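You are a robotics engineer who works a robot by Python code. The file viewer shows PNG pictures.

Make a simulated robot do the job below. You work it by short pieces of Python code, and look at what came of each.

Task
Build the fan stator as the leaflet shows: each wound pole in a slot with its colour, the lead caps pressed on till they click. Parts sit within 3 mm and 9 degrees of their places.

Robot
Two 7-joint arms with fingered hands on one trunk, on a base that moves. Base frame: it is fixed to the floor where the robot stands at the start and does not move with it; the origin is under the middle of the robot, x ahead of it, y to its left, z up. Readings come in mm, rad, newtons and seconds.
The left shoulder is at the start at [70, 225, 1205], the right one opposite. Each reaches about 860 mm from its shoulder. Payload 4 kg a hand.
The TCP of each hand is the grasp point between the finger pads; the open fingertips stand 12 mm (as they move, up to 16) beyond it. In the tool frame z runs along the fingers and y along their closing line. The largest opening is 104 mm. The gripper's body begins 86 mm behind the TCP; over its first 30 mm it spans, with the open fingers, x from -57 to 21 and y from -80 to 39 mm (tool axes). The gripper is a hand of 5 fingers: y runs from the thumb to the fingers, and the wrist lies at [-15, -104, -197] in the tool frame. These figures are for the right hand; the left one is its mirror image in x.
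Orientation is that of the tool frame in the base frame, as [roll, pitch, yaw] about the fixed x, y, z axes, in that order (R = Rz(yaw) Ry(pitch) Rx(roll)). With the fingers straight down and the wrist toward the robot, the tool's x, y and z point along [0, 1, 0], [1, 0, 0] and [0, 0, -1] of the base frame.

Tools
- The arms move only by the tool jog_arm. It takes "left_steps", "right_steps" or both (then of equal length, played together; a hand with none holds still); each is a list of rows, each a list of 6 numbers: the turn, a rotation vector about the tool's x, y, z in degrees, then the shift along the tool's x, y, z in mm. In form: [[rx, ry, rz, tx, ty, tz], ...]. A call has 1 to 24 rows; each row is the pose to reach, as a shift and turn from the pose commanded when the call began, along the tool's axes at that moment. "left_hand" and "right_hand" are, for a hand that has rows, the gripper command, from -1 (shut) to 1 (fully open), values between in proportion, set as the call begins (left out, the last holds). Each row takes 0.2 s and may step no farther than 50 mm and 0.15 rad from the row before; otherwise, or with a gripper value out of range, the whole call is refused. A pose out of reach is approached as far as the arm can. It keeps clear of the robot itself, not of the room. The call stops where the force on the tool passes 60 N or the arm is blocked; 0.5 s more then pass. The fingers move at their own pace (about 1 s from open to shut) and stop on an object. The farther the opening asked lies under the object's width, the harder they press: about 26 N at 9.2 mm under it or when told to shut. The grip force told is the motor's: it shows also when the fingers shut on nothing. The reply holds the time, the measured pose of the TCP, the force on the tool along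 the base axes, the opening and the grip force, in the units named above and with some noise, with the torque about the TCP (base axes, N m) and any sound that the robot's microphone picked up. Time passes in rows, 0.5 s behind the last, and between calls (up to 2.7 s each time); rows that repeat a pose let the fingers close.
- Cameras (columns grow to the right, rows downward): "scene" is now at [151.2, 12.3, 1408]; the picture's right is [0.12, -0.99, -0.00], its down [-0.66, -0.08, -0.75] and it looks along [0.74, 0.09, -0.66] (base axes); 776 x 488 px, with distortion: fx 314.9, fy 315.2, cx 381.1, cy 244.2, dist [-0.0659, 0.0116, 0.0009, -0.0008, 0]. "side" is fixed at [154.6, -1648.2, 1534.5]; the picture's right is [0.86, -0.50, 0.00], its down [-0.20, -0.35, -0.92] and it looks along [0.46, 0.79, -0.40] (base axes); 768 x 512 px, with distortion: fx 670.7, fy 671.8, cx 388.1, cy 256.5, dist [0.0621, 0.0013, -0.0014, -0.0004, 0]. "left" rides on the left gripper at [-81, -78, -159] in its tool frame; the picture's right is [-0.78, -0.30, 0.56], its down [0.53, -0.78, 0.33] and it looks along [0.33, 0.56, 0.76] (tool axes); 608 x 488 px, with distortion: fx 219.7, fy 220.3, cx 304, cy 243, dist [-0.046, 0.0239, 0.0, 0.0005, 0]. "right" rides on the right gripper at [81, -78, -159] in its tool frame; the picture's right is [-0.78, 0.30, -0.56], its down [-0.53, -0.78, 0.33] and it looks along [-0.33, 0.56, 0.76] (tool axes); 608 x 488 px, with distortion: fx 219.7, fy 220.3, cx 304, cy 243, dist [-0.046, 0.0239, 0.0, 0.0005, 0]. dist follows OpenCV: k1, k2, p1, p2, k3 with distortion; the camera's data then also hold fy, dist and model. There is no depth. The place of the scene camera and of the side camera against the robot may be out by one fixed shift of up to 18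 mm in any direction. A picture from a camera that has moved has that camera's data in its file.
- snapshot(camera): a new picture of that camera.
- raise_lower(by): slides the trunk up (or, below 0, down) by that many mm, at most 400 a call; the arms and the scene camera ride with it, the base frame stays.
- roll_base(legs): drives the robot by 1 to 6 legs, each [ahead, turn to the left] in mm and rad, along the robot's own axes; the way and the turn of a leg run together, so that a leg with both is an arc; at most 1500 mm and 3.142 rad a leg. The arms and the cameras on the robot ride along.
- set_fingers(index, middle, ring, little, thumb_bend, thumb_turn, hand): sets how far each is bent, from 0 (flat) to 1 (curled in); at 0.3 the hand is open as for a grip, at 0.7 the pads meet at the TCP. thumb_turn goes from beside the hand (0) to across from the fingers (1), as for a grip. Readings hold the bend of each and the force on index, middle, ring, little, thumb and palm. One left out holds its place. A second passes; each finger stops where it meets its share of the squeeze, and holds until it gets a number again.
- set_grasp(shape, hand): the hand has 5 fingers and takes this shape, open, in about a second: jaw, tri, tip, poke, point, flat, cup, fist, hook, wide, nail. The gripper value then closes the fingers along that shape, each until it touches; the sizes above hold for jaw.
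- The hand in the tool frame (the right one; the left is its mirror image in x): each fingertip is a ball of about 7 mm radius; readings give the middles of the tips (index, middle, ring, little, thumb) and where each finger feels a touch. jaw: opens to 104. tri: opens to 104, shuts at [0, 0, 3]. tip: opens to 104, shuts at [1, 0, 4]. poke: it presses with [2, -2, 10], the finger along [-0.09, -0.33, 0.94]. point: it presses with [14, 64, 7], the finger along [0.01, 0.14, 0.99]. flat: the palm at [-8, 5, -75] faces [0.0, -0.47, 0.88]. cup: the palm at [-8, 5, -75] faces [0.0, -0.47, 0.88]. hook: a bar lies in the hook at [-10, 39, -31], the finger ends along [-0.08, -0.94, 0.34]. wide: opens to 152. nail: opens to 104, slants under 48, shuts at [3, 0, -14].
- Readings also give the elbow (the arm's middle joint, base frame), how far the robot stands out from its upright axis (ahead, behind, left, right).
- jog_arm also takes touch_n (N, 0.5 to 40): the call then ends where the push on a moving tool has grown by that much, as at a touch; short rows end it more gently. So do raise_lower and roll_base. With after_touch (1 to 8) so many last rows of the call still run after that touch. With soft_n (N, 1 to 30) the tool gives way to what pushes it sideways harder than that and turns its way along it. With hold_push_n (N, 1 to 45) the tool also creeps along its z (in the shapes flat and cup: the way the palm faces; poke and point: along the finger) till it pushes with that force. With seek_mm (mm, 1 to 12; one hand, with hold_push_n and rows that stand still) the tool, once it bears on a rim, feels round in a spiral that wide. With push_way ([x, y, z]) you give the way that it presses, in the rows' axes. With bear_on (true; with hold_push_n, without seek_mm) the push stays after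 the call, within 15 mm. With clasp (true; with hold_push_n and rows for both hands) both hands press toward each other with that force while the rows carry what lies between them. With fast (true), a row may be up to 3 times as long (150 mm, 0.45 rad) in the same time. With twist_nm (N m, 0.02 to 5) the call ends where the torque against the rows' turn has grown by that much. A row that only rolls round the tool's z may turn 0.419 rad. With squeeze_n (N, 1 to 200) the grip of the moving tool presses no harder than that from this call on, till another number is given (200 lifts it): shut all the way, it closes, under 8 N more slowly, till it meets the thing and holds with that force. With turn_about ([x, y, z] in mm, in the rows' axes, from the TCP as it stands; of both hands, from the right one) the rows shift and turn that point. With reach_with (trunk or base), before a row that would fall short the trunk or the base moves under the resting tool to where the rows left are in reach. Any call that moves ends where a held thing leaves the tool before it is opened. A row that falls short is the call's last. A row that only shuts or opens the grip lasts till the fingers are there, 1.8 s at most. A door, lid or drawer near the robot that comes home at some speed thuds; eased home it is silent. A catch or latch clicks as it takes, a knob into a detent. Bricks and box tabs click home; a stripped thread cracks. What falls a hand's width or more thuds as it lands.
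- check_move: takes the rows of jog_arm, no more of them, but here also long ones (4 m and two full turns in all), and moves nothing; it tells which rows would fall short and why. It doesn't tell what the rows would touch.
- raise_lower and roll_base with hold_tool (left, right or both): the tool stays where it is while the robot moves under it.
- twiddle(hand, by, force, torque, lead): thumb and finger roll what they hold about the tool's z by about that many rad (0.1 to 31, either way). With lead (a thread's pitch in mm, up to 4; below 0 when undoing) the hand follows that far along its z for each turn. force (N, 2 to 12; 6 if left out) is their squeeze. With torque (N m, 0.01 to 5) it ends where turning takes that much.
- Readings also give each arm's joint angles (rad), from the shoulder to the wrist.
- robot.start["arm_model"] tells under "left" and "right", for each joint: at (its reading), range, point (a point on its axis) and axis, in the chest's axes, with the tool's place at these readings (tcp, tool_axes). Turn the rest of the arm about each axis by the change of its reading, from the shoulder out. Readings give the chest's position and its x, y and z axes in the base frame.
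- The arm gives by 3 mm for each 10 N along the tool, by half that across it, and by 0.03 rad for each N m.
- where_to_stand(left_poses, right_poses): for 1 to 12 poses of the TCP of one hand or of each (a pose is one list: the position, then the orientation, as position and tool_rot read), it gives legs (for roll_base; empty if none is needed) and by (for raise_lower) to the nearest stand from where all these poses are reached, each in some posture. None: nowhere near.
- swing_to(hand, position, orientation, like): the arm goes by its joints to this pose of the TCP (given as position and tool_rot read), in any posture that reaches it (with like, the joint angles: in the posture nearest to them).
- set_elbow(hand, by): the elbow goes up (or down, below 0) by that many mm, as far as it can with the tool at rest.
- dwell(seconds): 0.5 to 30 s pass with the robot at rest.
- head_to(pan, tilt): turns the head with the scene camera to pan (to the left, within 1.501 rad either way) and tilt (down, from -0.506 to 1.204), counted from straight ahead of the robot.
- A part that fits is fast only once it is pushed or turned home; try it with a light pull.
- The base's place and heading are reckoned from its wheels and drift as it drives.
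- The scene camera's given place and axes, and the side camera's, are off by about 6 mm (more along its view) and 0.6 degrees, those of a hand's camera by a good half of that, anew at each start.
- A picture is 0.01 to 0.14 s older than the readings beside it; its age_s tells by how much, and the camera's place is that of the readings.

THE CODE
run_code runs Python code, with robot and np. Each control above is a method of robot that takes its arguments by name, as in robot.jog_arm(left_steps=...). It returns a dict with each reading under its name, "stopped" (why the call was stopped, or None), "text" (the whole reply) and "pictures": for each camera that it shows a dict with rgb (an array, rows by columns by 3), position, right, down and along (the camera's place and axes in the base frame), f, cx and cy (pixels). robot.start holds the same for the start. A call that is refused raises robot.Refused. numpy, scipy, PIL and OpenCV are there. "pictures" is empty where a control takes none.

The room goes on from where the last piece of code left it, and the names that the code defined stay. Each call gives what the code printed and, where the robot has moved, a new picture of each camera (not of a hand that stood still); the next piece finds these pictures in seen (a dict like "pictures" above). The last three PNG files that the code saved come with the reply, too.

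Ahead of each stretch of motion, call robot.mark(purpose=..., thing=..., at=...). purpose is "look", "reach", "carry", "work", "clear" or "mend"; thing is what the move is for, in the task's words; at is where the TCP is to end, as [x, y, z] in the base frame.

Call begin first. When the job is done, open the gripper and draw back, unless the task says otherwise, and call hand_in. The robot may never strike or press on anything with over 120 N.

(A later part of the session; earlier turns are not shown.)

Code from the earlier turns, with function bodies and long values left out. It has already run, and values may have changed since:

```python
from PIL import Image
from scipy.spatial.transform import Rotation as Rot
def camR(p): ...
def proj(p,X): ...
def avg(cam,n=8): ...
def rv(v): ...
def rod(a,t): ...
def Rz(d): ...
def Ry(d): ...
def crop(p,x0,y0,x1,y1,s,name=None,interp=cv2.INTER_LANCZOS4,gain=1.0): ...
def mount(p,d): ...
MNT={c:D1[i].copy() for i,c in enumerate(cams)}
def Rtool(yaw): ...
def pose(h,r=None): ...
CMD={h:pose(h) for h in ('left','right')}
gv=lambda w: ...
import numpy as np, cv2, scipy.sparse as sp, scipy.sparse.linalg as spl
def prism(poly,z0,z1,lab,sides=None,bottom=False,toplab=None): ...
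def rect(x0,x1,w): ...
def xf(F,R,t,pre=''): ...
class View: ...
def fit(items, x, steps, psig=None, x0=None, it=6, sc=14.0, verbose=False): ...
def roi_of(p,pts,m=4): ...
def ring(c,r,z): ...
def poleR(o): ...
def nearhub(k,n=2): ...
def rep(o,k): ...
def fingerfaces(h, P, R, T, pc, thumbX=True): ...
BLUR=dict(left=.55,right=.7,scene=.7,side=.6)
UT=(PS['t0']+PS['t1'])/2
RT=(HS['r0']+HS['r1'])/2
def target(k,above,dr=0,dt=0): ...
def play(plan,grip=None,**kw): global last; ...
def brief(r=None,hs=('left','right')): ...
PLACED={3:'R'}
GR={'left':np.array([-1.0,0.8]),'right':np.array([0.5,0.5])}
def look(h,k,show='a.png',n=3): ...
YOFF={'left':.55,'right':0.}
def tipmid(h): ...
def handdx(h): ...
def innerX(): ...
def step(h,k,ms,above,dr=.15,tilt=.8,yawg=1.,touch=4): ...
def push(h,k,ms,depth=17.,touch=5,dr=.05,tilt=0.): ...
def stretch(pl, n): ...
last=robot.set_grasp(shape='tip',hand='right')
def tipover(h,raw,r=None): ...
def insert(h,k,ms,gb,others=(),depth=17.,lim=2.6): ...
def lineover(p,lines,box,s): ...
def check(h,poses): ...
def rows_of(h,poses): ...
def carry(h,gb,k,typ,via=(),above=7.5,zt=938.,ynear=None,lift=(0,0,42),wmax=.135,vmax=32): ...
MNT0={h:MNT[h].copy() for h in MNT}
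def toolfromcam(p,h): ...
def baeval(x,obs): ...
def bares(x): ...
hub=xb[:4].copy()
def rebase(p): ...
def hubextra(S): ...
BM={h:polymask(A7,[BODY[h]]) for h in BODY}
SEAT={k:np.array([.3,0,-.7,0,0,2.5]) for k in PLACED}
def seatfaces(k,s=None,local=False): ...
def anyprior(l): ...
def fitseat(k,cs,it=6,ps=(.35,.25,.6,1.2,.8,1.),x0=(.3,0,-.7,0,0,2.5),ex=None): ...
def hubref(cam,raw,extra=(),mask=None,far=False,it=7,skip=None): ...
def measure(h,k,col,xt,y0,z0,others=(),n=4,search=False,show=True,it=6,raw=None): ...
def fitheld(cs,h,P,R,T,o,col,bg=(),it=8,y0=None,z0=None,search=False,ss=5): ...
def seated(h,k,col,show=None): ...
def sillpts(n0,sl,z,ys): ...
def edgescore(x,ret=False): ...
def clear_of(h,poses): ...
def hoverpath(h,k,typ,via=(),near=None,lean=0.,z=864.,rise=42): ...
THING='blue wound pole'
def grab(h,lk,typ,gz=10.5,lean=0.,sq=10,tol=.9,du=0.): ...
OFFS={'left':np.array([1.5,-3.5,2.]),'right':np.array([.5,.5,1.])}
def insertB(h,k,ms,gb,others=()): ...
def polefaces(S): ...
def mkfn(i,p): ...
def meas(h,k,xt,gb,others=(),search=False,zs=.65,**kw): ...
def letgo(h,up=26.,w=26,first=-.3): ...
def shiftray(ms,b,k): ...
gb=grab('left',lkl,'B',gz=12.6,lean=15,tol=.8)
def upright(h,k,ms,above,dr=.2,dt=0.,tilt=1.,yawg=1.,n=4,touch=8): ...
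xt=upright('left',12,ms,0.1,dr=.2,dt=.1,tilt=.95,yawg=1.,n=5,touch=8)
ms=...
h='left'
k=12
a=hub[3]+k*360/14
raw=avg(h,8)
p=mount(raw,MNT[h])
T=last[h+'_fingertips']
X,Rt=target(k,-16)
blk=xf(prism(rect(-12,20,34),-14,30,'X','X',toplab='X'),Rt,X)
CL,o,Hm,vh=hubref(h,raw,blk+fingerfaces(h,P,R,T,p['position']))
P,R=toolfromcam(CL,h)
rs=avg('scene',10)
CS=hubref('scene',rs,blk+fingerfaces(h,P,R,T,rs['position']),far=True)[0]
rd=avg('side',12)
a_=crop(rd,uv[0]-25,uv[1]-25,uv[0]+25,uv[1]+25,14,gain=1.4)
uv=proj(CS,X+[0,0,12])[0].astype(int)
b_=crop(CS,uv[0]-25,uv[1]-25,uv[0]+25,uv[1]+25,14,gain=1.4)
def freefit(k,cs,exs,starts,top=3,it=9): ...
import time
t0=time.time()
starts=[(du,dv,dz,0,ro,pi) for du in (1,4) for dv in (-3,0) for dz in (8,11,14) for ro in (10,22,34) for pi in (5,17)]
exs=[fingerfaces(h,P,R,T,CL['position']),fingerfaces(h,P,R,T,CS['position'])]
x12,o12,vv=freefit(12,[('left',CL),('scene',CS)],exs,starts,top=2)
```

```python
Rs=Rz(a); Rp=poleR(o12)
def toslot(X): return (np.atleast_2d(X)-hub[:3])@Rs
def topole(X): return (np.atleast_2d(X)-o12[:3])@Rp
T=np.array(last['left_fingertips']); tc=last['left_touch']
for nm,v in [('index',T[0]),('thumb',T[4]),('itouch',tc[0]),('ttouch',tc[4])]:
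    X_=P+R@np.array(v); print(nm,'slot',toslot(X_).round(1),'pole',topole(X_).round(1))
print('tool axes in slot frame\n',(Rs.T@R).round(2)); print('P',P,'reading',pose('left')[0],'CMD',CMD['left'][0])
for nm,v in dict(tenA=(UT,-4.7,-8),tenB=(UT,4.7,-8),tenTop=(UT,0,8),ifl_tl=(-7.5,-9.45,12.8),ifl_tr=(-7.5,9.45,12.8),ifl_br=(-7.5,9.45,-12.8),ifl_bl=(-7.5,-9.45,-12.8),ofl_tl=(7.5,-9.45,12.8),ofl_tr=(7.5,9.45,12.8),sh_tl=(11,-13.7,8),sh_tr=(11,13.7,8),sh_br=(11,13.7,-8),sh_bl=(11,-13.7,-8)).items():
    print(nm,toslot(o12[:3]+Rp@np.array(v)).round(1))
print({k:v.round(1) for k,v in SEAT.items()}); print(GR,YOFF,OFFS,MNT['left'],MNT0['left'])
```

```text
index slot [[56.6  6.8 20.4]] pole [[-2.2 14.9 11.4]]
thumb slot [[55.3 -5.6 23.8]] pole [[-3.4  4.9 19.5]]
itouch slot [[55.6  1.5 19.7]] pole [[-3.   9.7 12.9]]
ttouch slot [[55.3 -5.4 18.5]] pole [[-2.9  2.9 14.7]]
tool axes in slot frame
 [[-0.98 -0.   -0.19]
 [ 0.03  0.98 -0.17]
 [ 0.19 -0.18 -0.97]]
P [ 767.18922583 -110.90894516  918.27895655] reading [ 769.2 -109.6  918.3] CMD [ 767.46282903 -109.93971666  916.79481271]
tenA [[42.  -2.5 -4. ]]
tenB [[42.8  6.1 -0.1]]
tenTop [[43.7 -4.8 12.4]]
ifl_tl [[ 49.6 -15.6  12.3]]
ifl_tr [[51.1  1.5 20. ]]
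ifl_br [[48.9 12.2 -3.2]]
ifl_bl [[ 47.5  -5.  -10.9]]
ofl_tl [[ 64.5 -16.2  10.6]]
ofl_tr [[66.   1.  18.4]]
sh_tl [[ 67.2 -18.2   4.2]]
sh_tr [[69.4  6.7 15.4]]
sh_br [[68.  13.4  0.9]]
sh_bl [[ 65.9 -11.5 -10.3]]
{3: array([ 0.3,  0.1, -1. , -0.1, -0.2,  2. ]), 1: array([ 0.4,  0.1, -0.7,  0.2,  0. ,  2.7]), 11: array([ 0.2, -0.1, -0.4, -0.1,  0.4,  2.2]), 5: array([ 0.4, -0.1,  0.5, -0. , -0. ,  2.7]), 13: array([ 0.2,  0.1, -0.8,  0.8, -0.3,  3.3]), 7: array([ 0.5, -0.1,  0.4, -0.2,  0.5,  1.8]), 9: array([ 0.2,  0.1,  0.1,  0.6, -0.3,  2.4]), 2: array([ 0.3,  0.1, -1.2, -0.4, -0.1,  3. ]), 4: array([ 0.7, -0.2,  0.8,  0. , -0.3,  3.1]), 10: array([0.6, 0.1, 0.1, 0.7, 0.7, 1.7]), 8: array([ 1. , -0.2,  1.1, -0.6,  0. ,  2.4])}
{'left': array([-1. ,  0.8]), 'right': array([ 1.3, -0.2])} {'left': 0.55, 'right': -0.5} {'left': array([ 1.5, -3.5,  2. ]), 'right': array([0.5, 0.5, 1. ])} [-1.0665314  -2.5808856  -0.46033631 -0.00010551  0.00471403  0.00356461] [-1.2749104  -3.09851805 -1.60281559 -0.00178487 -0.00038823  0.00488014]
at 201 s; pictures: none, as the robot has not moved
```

```python
def Rx(d): return rod(np.array([1.,0,0]),np.radians(d))
h='left'; Rbase=Rtool(a+90)@Ry(18); print((Rs.T@Rbase).round(2))
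Rg=Rs@Rx(16.5)@Rs.T@Rbase
mid=hub[:3]+Rs@np.array([56.8,(-22.1+8.4)/2,(10.9+18.8)/2])
Pg=mid-Rg@np.array([-.2,0,3.5]); offc=CMD[h][0]-P; print(offc,Pg)
c=CMD[h]; w=Rot.from_matrix(Rg@c[1].T).as_rotvec(); hov=Pg+offc+[0,0,4.5]
rows=[(c[0]+[0,0,.5],c[1]),(c[0]+[0,0,3],c[1])]
for t in (.25,.55,.85,1.):
    rows.append((c[0]+[0,0,3]+(hov-c[0]-[0,0,3])*t+[0,0,3*np.sin(np.pi*t)],rv(w*t)@c[1]))
print(np.degrees(np.linalg.norm(w)),check(h,rows)['text'][:200])
for p_,R_ in rows: print(toslot(p_-offc+R_@np.array([0,-19.5,3.3])).round(1),toslot(p_-offc+R_@np.array([0,19.5,4])).round(1))
```

```text
[[-0.95  0.   -0.31]
 [ 0.    1.    0.  ]
 [ 0.31  0.   -0.95]]
[ 0.2736032   0.96922851 -1.48414384] [ 762.6609658  -119.27980801  911.41859005]
  clearance sill, shaft (183.5, 25.2)
27.700772550886665 every row is in reach
left fingertips at the last pose, as now bent (base frame): [[770.0, -113.0, 915.0], [757.0, -136.0, 967.0], [742.0, -131.0, 978.0], [733.0, -127.0, 986.0], [760.0, -120.0, 913.0
[[ 54.  -18.5  25.8]] [[54.  19.7 18.1]]
[[ 54.  -18.5  28.3]] [[54.  19.7 20.6]]
[[ 54.8 -20.7  26.8]] [[54.5 18.2 23.6]]
[[ 55.6 -22.9  23.3]] [[55.2 16.  25.6]]
[[ 56.3 -24.8  17.5]] [[56.  13.4 25.2]]
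[[ 56.7 -25.6  14.1]] [[56.5 12.  24.5]]
at 201 s; pictures: scene, side
```

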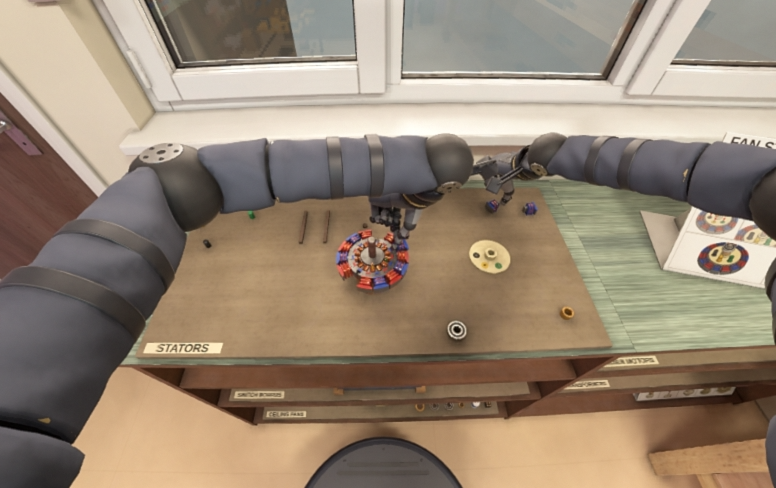

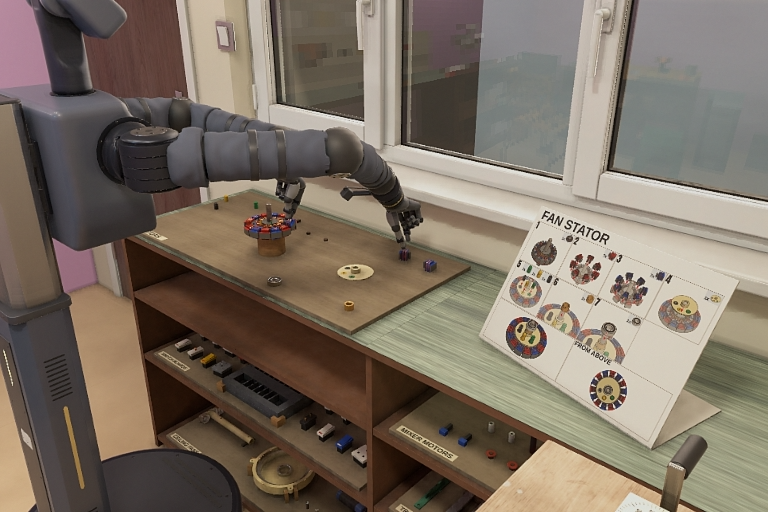

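```python
rows=[(p_+[0,0,1.5*(i>=3)],R_) for i,(p_,R_) in enumerate(rows)]
robot.mark(purpose='mend',thing=THING,at=[float(v) for v in Pg+offc])
play({h:rows},{h:gv(25)},touch_n=5); brief(hs=[h]); print(last['left_finger forces'],last.get('left_touch'))
def lookwedge(h,k,x0,scene=True,n=6):
    raw=avg(h,n); p=mount(raw,MNT[h]); P,R=toolfromcam(p,h); T=np.array(last[h+'_fingertips']); X,Rt=target(k,-16)
    blk=xf(prism(rect(-16,18,34),-14,28,'X','X',toplab='X'),Rt,X)
    CL,o,Hm,vh=hubref(h,raw,blk+fingerfaces(h,P,R,T,p['position'])); P,R=toolfromcam(CL,h); cs=[(h,CL)]
    if scene:
        rs=avg('scene',10); cs.append(('scene',hubref('scene',rs,blk+fingerfaces(h,P,R,T,rs['position']),far=True)[0]))
    x,o,vv=freefit(k,cs,[fingerfaces(h,P,R,T,c_['position']) for _,c_ in cs],x0 if isinstance(x0,list) else [tuple(x0)],top=1)
    Rs=Rz(hub[3]+k*360/14)
    for nm,v in [('index',T[0]),('thumb',T[4])]:
        X_=P+R@v; print(nm,'slot',((X_-hub[:3])@Rs).round(1),'pole',((X_-o[:3])@poleR(o)).round(1))
    for nm,v in dict(tenA=(UT,-4.7,-8),tenB=(UT,4.7,-8),tl=(0,-9.45,12.8),tr=(0,9.45,12.8)).items(): print(nm,((o[:3]+poleR(o)@np.array(v)-hub[:3])@Rs).round(1),end='; ')
    print('tool-cmd',(P-CMD[h][0]).round(1))
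    Image.fromarray(np.hstack(vv[0].show(10,1.5))).save('a.png')
    if scene: Image.fromarray(np.hstack(vv[1].show(14,1.5))).save('b.png')
    return dict(x=x,o=o,P=P,R=R,T=T,C=CL)
wd=lookwedge('left',12,x12)
```

```text
t 203.2 left [ 765.2 -118.2  917.8] yaw 43.9 F [1.2, -0.2, 0.8] w 25.1 g 0.0 tips [0.1, 18.6, 3.5] [0.0, -19.1, 3.2]
[0.0, 0.0, 0.0, 0.1, 1.1, 0.0] [None, None, None, None, [-4.4, -24.2, 11.7]]
(np.float64(1.551848703741887), np.float64(-2.0127386004286394), np.float64(11.722735746154088), np.float64(-3.4543162262007643), np.float64(24.253585209520576), np.float64(6.375785225164866)) 0.14 -> [ 1.4 -2.9 12.2 -3.3 23.1  6.9] [0.241, 0.223]
tenon foot: radial 0.75 tang 0.74 above -1.51 | yaw -3.3 roll 23.1 pitch 6.9
index slot [56.  12.6 25.1] pole [-3.5 22.3 12.9]
thumb slot [ 56.4 -23.5  14. ] pole [ -0.6 -15.   17.2]
tenA [41.8 -3.6 -3.3]; tenB [42.5  5.1  0.3]; tl [ 57.  -16.7  12.2]; tr [58.5  0.7 19.6]; tool-cmd [0.6 0.5 0. ]
at 203 s; pictures: scene, left, side, a.png, b.png
```

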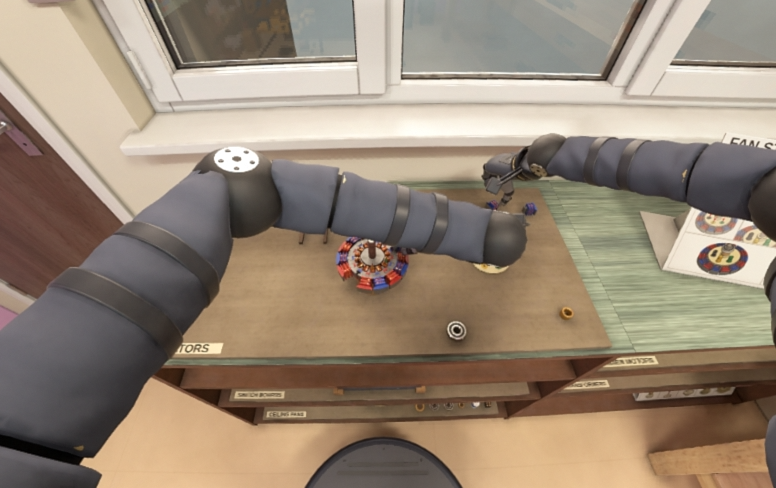

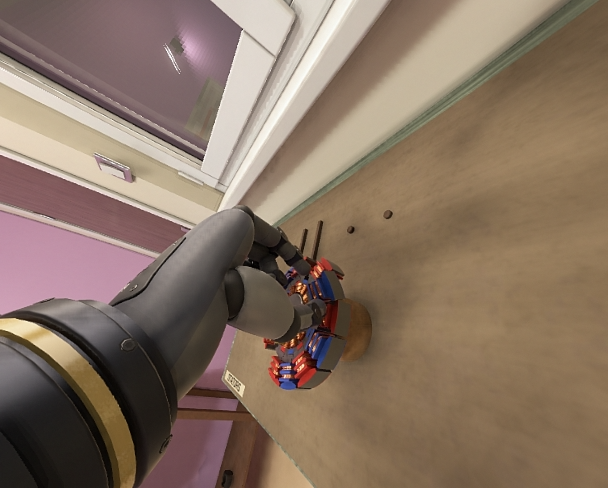

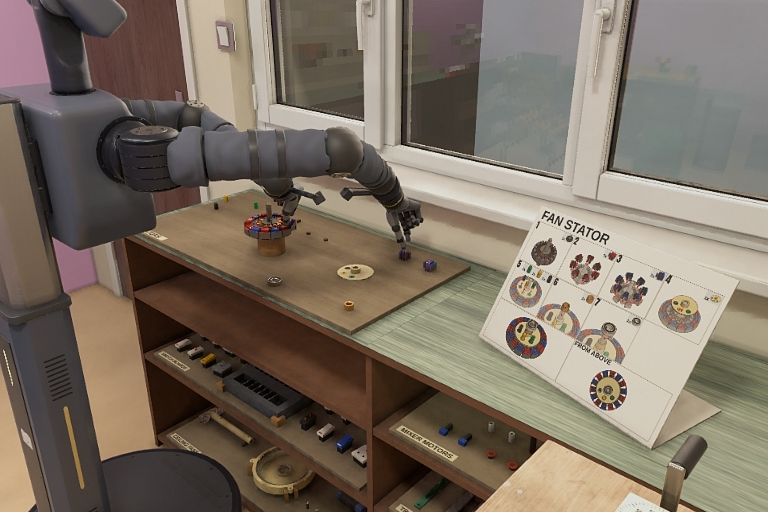

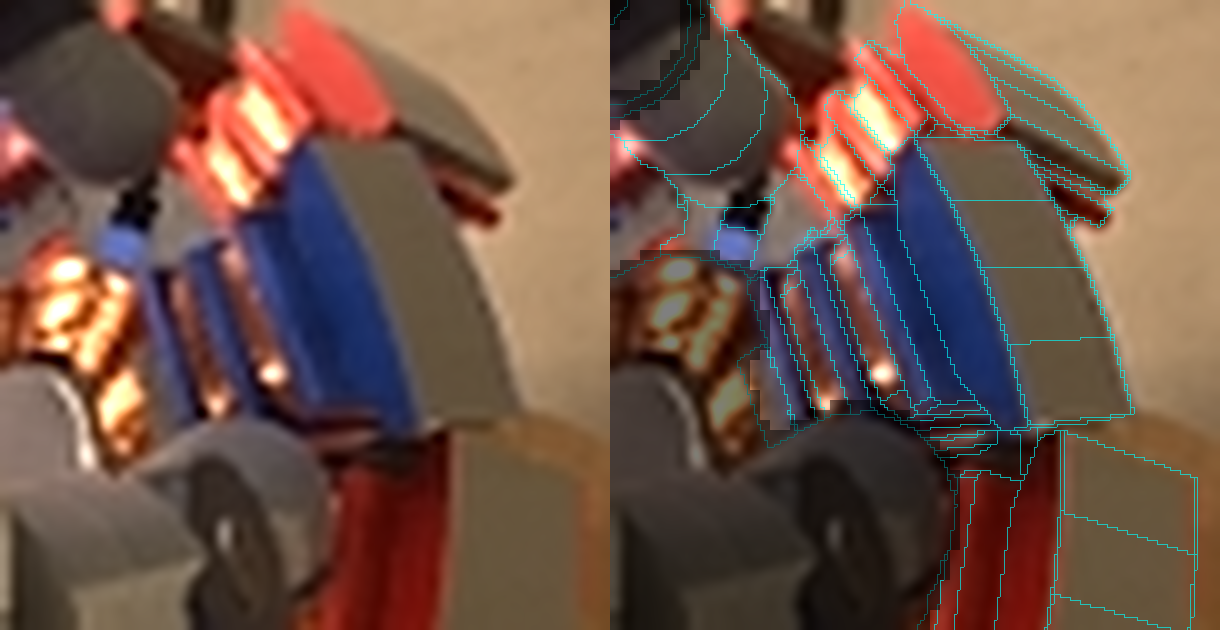

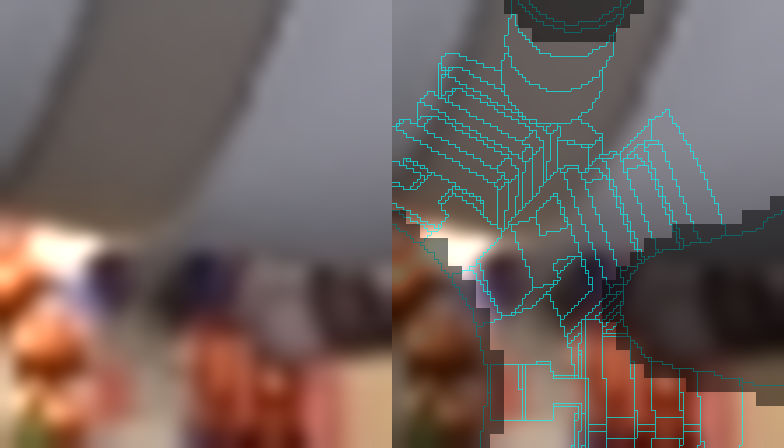

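```python
h='left'; P,R,T=wd['P'],wd['R'],wd['T']; th=P+R@T[4]
D=Rs@Rx(-7.0)@Rs.T; thn=hub[:3]+Rs@np.array([56.6,-25.2,12.7]); Pn=thn+D@(P-th); c=CMD[h]; tg=(c[0]+Pn-P,D@c[1])
print((Rs.T@(D@R)).round(2),toslot(Pn+D@R@T[0]).round(1))
mid_=(c[0]+(Pn-P)*.5+[0,0,.8],Rs@Rx(-3.5)@Rs.T@c[1])
play({h:[mid_,tg]},touch_n=5); brief(hs=[h]); print(last['left_finger forces'],last.get('left_touch'))
wd=lookwedge('left',12,wd['x'])
```

```text
[[-0.95 -0.01 -0.31]
 [-0.06  0.98  0.17]
 [ 0.3   0.18 -0.94]] [[56.2 11.9 19.2]]
t 204.1 left [ 764.1 -119.   914.5] yaw 44.0 F [-0.5, -1.1, 2.8] w 25.2 g 0.1 tips [0.1, 18.6, 3.5] [0.0, -19.1, 3.2]
[0.1, 0.0, 0.0, 0.0, 2.3, 0.0] [None, None, None, None, [-2.0, -23.3, 12.0]]
(np.float64(1.3992602075561462), np.float64(-2.902398613685304), np.float64(12.182927043828142), np.float64(-3.3492786311794602), np.float64(23.076189992596976), np.float64(6.933812179736497)) 0.115 -> [ 1.4 -3.1 12.1 -2.2 20.3  6. ] [0.214, 0.246]
tenon foot: radial 0.73 tang 0.01 above -1.96 | yaw -2.2 roll 20.3 pitch 6.0
index slot [56.3 10.5 19.4] pole [-2.1 18.   9.5]
thumb slot [ 56.8 -26.7  13. ] pole [ -0.2 -19.   16.6]
tenA [41.9 -4.4 -3.6]; tenB [42.4  4.4 -0.3]; tl [ 57.2 -16.4  12.7]; tr [58.2  1.3 19.3]; tool-cmd [-0.3 -0.7  0.3]
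at 204 s; pictures: scene, left, side, a.png, b.png
```

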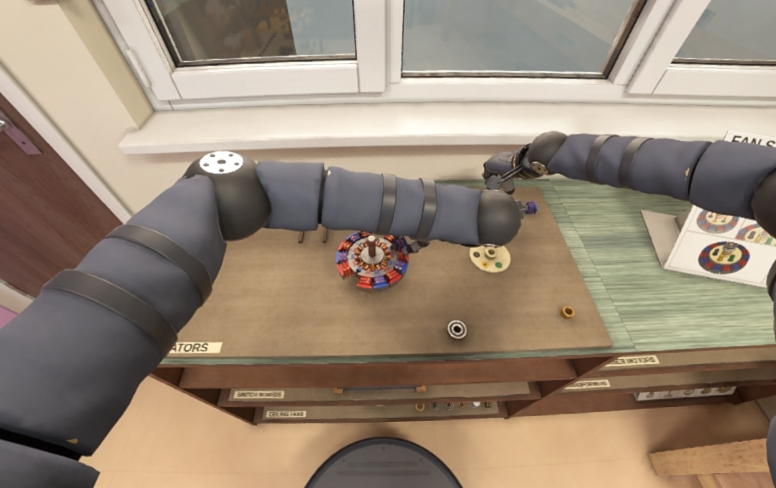

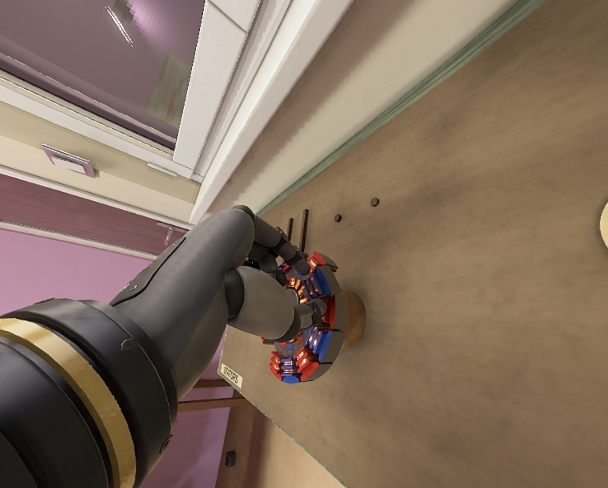

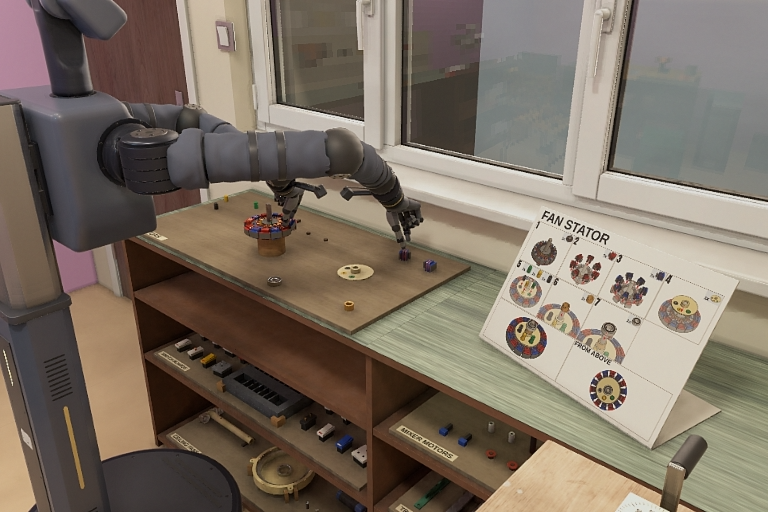

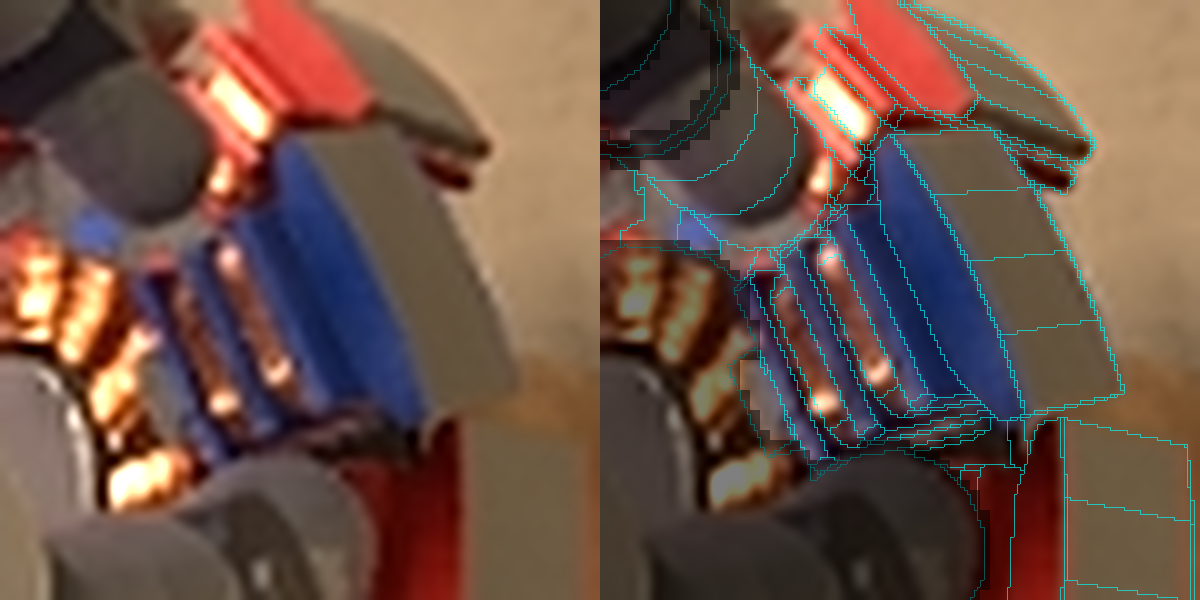

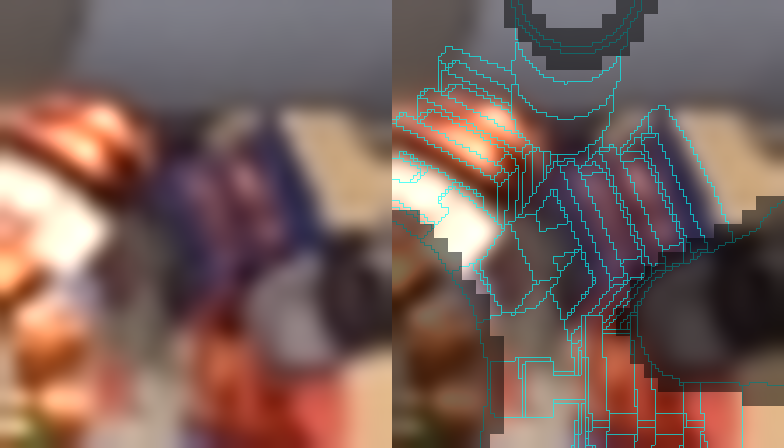

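```python
c=CMD[h]; play({h:[(c[0]-[0,0,.3],c[1])]},{h:-1},squeeze_n=7); brief(hs=[h]); print(last['left_finger forces'],last.get('left_touch'))
wd=lookwedge('left',12,wd['x'])
```

```text
t 205.3 left [ 764.1 -118.6  914.5] yaw 43.9 F [-0.1, -1.4, 3.4] w 12.8 g 5.5 tips [-1.2, 13.7, 3.9] [0.5, -13.9, 4.0]
[5.3, 0.1, 0.0, 0.0, 5.5, 0.1] [[-0.3, 9.9, 5.0], None, None, None, [-0.6, -9.4, 6.5]]
(np.float64(1.3707178595570904), np.float64(-3.0671794527594787), np.float64(12.080955750877616), np.float64(-2.1946226722163806), np.float64(20.331281672741568), np.float64(6.0434303207176505)) 0.096 -> [ 1.6 -2.8 12.1 -2.1 22.2  6.4] [0.177, 0.187]
tenon foot: radial 0.93 tang 0.43 above -1.79 | yaw -2.1 roll 22.2 pitch 6.4
index slot [57.5  6.  18.1] pole [-1.  13.5  9.6]
thumb slot [ 56.  -21.3  13.6] pole [ -1.5 -13.5  15.7]
tenA [42.1 -3.9 -3.6]; tenB [42.6  4.8 -0. ]; tl [ 57.4 -16.4  12.3]; tr [58.5  1.  19.4]; tool-cmd [-0.2 -0.5  0.8]
at 205 s; pictures: scene, left, side, a.png, b.png
```

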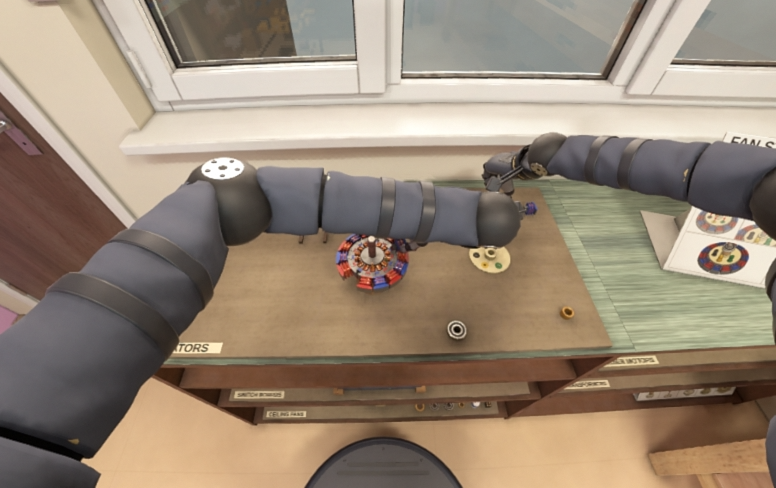

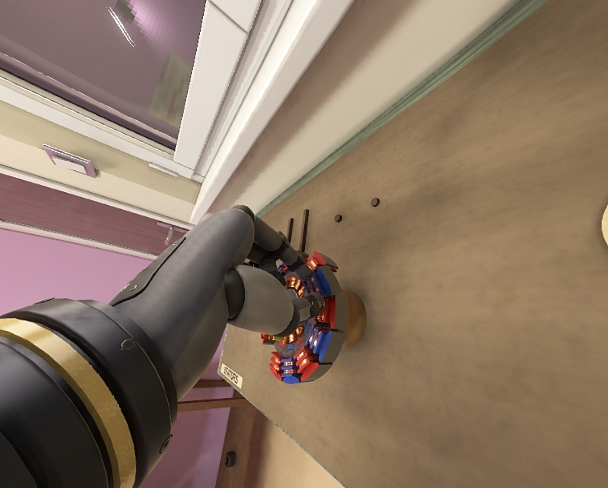

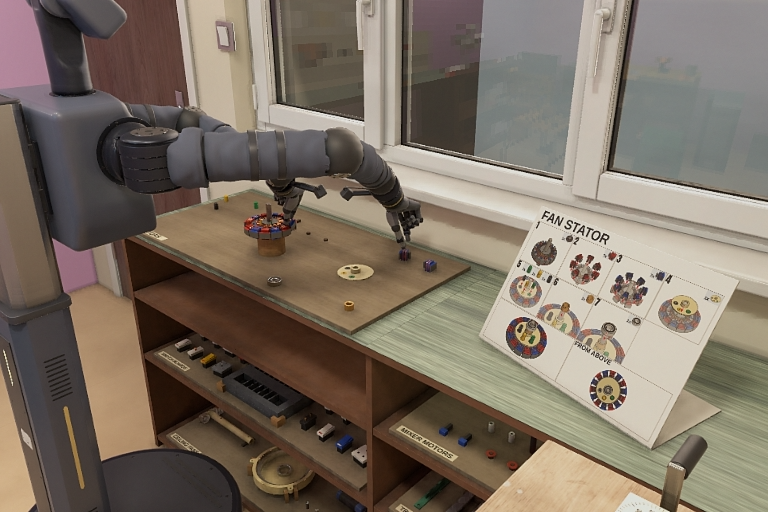

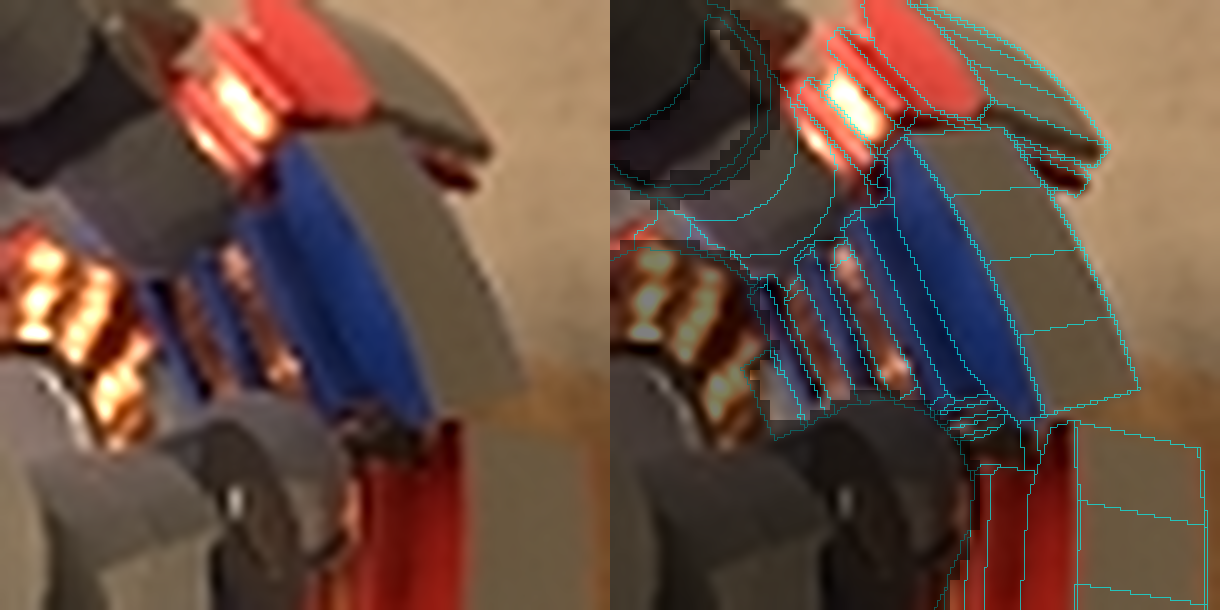

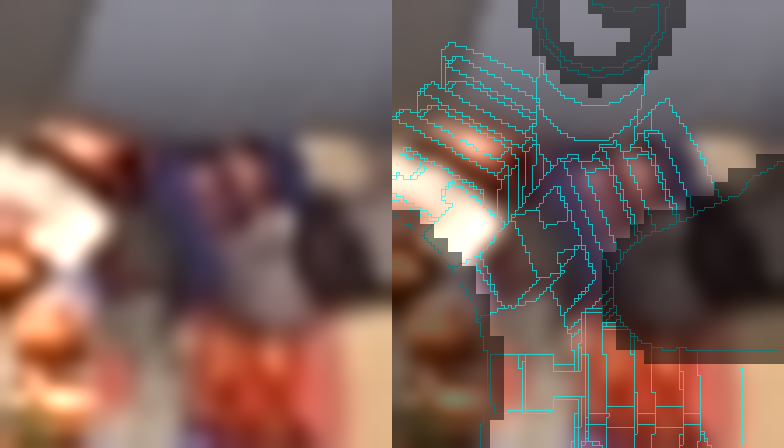

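```python
def turnwedge(h,k,wd,roll,pitch,yaw,foot1,n=5,touch=8):
    a=hub[3]+k*360/14; Rs=Rz(a); o=wd['o']; Rp=poleR(o); Rt=poleR([0,0,0,a+yaw,roll,pitch]); foot=np.array([UT,0,-8.]); f0=o[:3]+Rp@foot; f1=hub[:3]+Rs@(np.array(foot1)+[RT,0,0])
    w=Rot.from_matrix(Rt@Rp.T).as_rotvec(); c=CMD[h]; rows=[]
    for t in np.arange(1,n+1)/n:
        D=rv(w*t); Pn=f0+(f1-f0)*t+D@(wd['P']-f0); rows.append((c[0]+(Pn-wd['P']),D@c[1]))
    print('TCP shift in slot frame',((rows[-1][0]-c[0])@Rs).round(1),'index',((Pn+D@wd['R']@wd['T'][0]-hub[:3])@Rs).round(1),'thumb',((Pn+D@wd['R']@wd['T'][4]-hub[:3])@Rs).round(1))
    t=check(h,rows)['text']
    if not t.startswith('every'): print(t); return None
    play({h:rows},touch_n=touch); brief(hs=[h]); print(last[h+'_finger forces'],last.get(h+'_touch'),'F slot',(np.array(last[h+'_contact_force'])@Rs).round(1))
    return np.r_[(f1-Rt@foot-hub[:3])@Rs-np.array([RT-UT,0,-8]),yaw,roll,pitch]
xe=turnwedge('left',12,wd,9,3,-1,(.55,.45,-3.2))
st=[tuple(xe+np.r_[0,0,dz,0,0,0]) for dz in (0,-3,-6,-9,-12)]+[tuple(wd['x']),tuple((wd['x']+xe)/2),(.3,0,-.5,0,0,2.5)]
wd=lookwedge('left',12,st)
```

```text
TCP shift in slot frame [-1.5  5.6  0.7] index [55.9 10.8 15.6] thumb [ 55.1 -16.8  17.4]
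  clearance sill, shaft (192.1, 24.7)
t 206.8 left [ 766.8 -113.8  916.7] yaw 45.0 F [-0.7, -1.9, 1.8] w 8.2 g 4.9 tips [-0.6, 10.1, 2.6] [0.7, -11.4, 3.2]
[2.7, 0.0, 0.0, 0.0, 4.3, 0.0] [[-0.8, 5.4, 5.9], None, None, None, [0.3, -10.6, 9.5]] F slot [ 0.9 -1.8  1.8]
(np.float64(1.606164234415398), np.float64(-2.83511407713261), np.float64(12.07339408201368), np.float64(-2.1367642334245573), np.float64(22.22267162189808), np.float64(6.401222566964775)) 0.122 -> [ 1.7 -2.8 11.8 -3.  23.   6.1] [0.223, 0.257]
tenon foot: radial 1.13 tang 0.82 above -2.14 | yaw -3.0 roll 23.0 pitch 6.1
index slot [56.9  6.8 19. ] pole [-1.9 14.7 10.1]
thumb slot [ 56.  -14.7  20. ] pole [-2.1 -4.7 19.4]
tenA [42.2 -3.5 -4. ]; tenB [42.9  5.1 -0.3]; tl [ 57.3 -16.5  11.8]; tr [58.6  0.9 19.2]; tool-cmd [ 0.2 -1.6  2.7]
at 207 s; pictures: scene, left, side, a.png, b.png
```

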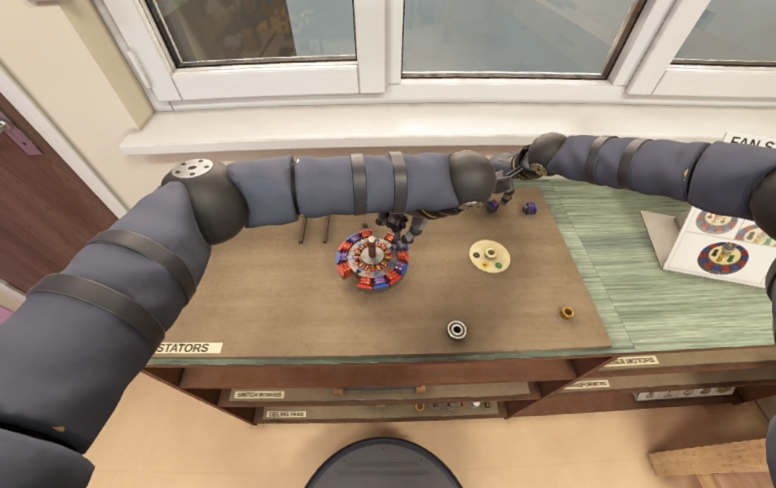

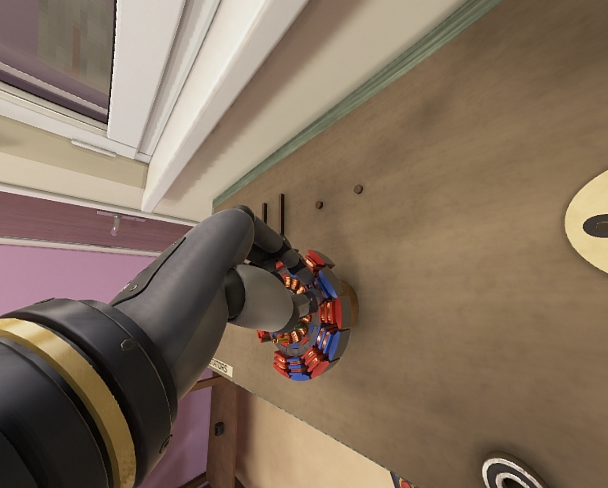

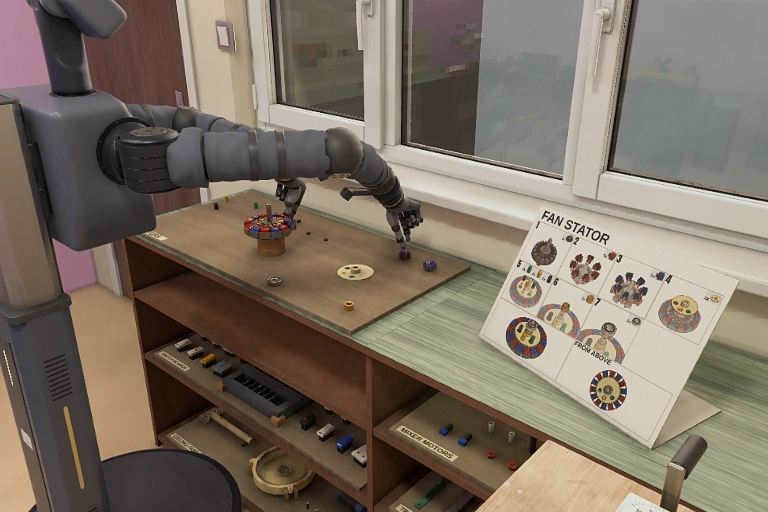

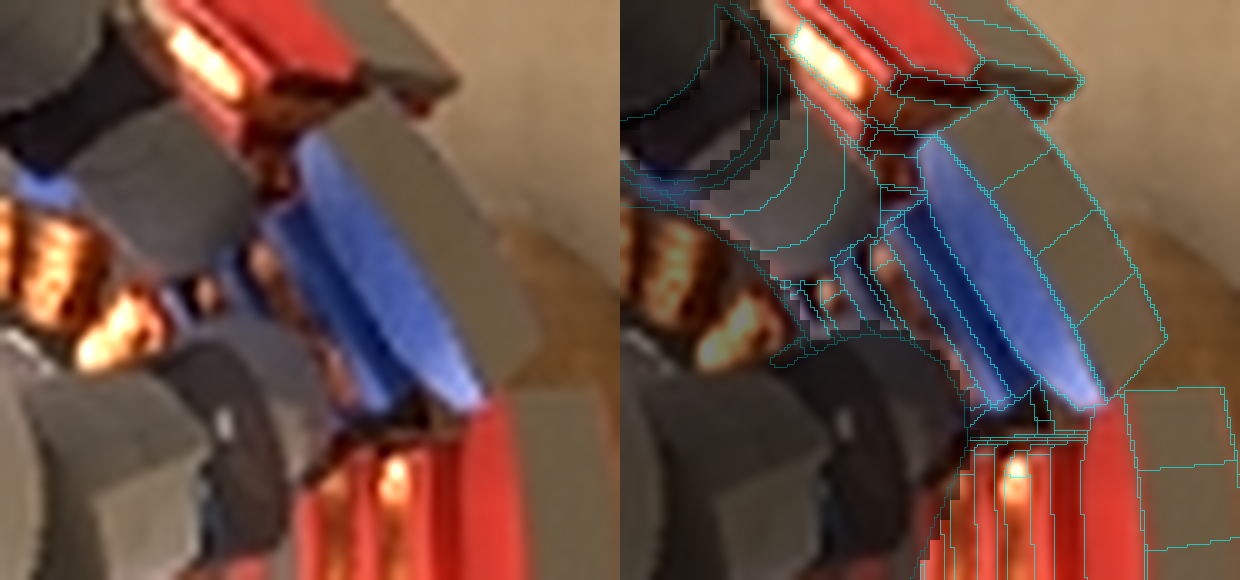

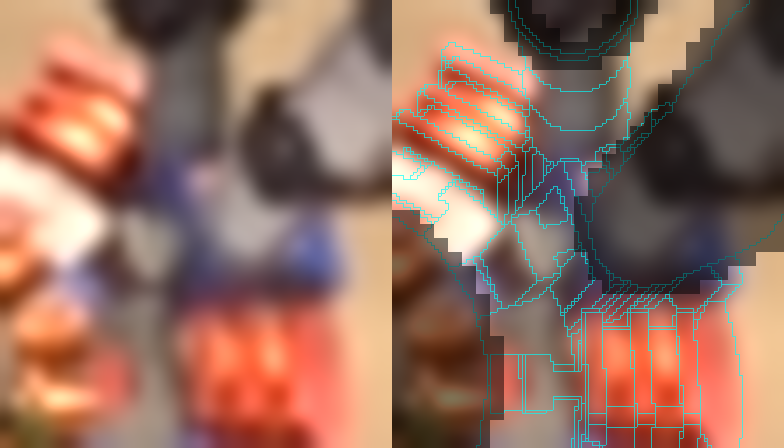

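```python
h='left'; P,R,T=wd['P'],wd['R'],wd['T']; c=CMD[h]
Rg=Rs@Rz(7)@Rx(13.5)@Rs.T@Rtool(a+90)@Ry(2); print((Rs.T@Rg).round(2))
thn=hub[:3]+Rs@np.array([63.4,-25.7,13.0]); Pg=thn-Rg@np.array([0,-19.1,3.2]); offc=-np.array([0.,-.5,.6]); hov=Pg+offc
w=Rot.from_matrix(Rg@c[1].T).as_rotvec(); rows=[(c[0]+[0,0,.3],c[1]),(c[0]+[0,0,1.5],c[1])]
for t in (.25,.55,.85,1.):
    rows.append((c[0]+[0,0,1.5]+(hov-c[0]-[0,0,1.5])*t+[0,0,3*np.sin(np.pi*t)],rv(w*t)@c[1]))
tx=check(h,rows)['text']; print(np.degrees(np.linalg.norm(w)),tx[:60])
for p_,R_ in rows: print(toslot(p_-offc+R_@np.array([0,-19.1,3.3])).round(1),toslot(p_-offc+R_@np.array([0,18.6,3.6])).round(1))
```

```text
[[-0.99 -0.12 -0.06]
 [-0.13  0.97  0.23]
 [ 0.03  0.23 -0.97]]
  clearance sill, shaft (192.1, 16.8)
22.148647940689997 every row is in reach
left fingertips at the last pose, as n
[[ 55.9 -21.8  18.5]] [[54.9 15.8 15.7]]
[[ 55.9 -21.8  19.7]] [[54.9 15.8 16.9]]
[[ 57.6 -22.9  20.1]] [[56.  14.7 20.2]]
[[ 59.9 -24.2  18.8]] [[57.3 13.3 22.4]]
[[ 62.2 -25.2  15.2]] [[58.4 11.6 22.1]]
[[ 63.4 -25.7  12.9]] [[58.9 10.8 21.4]]
at 207 s; pictures: scene, side
```

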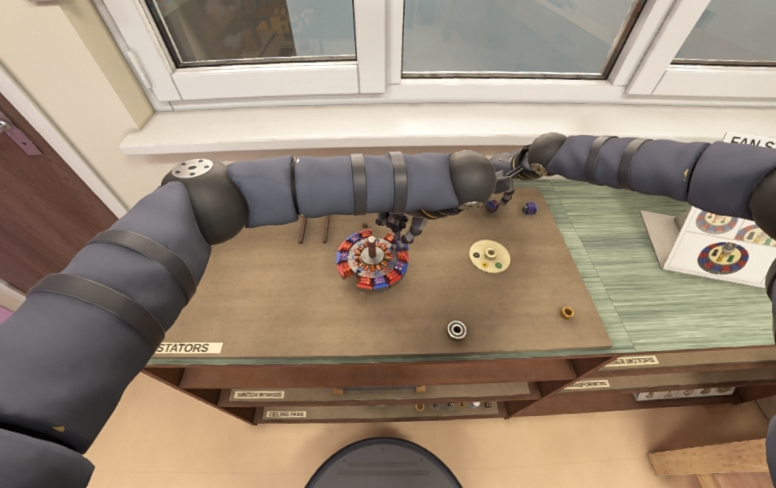

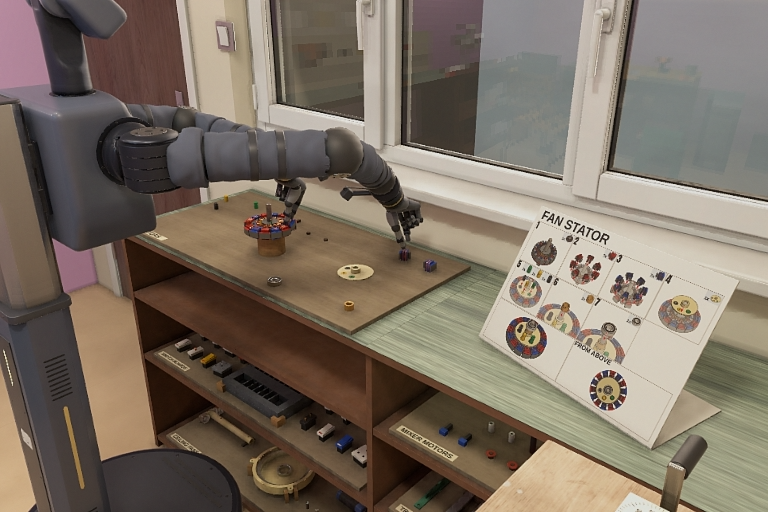

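```python
robot.mark(purpose='mend',thing=THING,at=[float(v) for v in hov-[0,0,3]])
play({h:rows},{h:gv(25.5)},touch_n=6); brief(hs=[h]); print(last['left_finger forces'],last.get('left_touch'))
wd=lookwedge('left',12,wd['x'])
```

```text
t 209.3 left [ 766.8 -122.   915.2] yaw 51.2 F [0.5, -0.5, 0.2] w 28.3 g 0.0 tips [-0.2, 19.9, 3.1] [0.7, -21.0, 3.1]
[0.1, 0.0, 0.1, 0.0, 0.1, 0.0] None
(np.float64(1.7097887843937272), np.float64(-2.7577783514656056), np.float64(11.776548642888178), np.float64(-2.954757686504298), np.float64(22.98879300978399), np.float64(6.0500502269438226)) 0.128 -> [ 1.2 -3.2 12.2 -3.  22.1  7. ] [0.212, 0.177]
tenon foot: radial 0.51 tang 0.28 above -1.49 | yaw -3.0 roll 22.1 pitch 7.0
index slot [59.4 12.3 22.5] pole [ 0.4 21.4 11.2]
thumb slot [ 63.6 -27.1  12.6] pole [  6.9 -18.5  17.5]
tenA [41.6 -4.1 -3.3]; tenB [42.3  4.6  0.3]; tl [ 56.9 -16.8  12.5]; tr [58.3  0.7 19.6]; tool-cmd [ 0.7 -0.6  0.7]
at 209 s; pictures: scene, left, side, a.png, b.png
```

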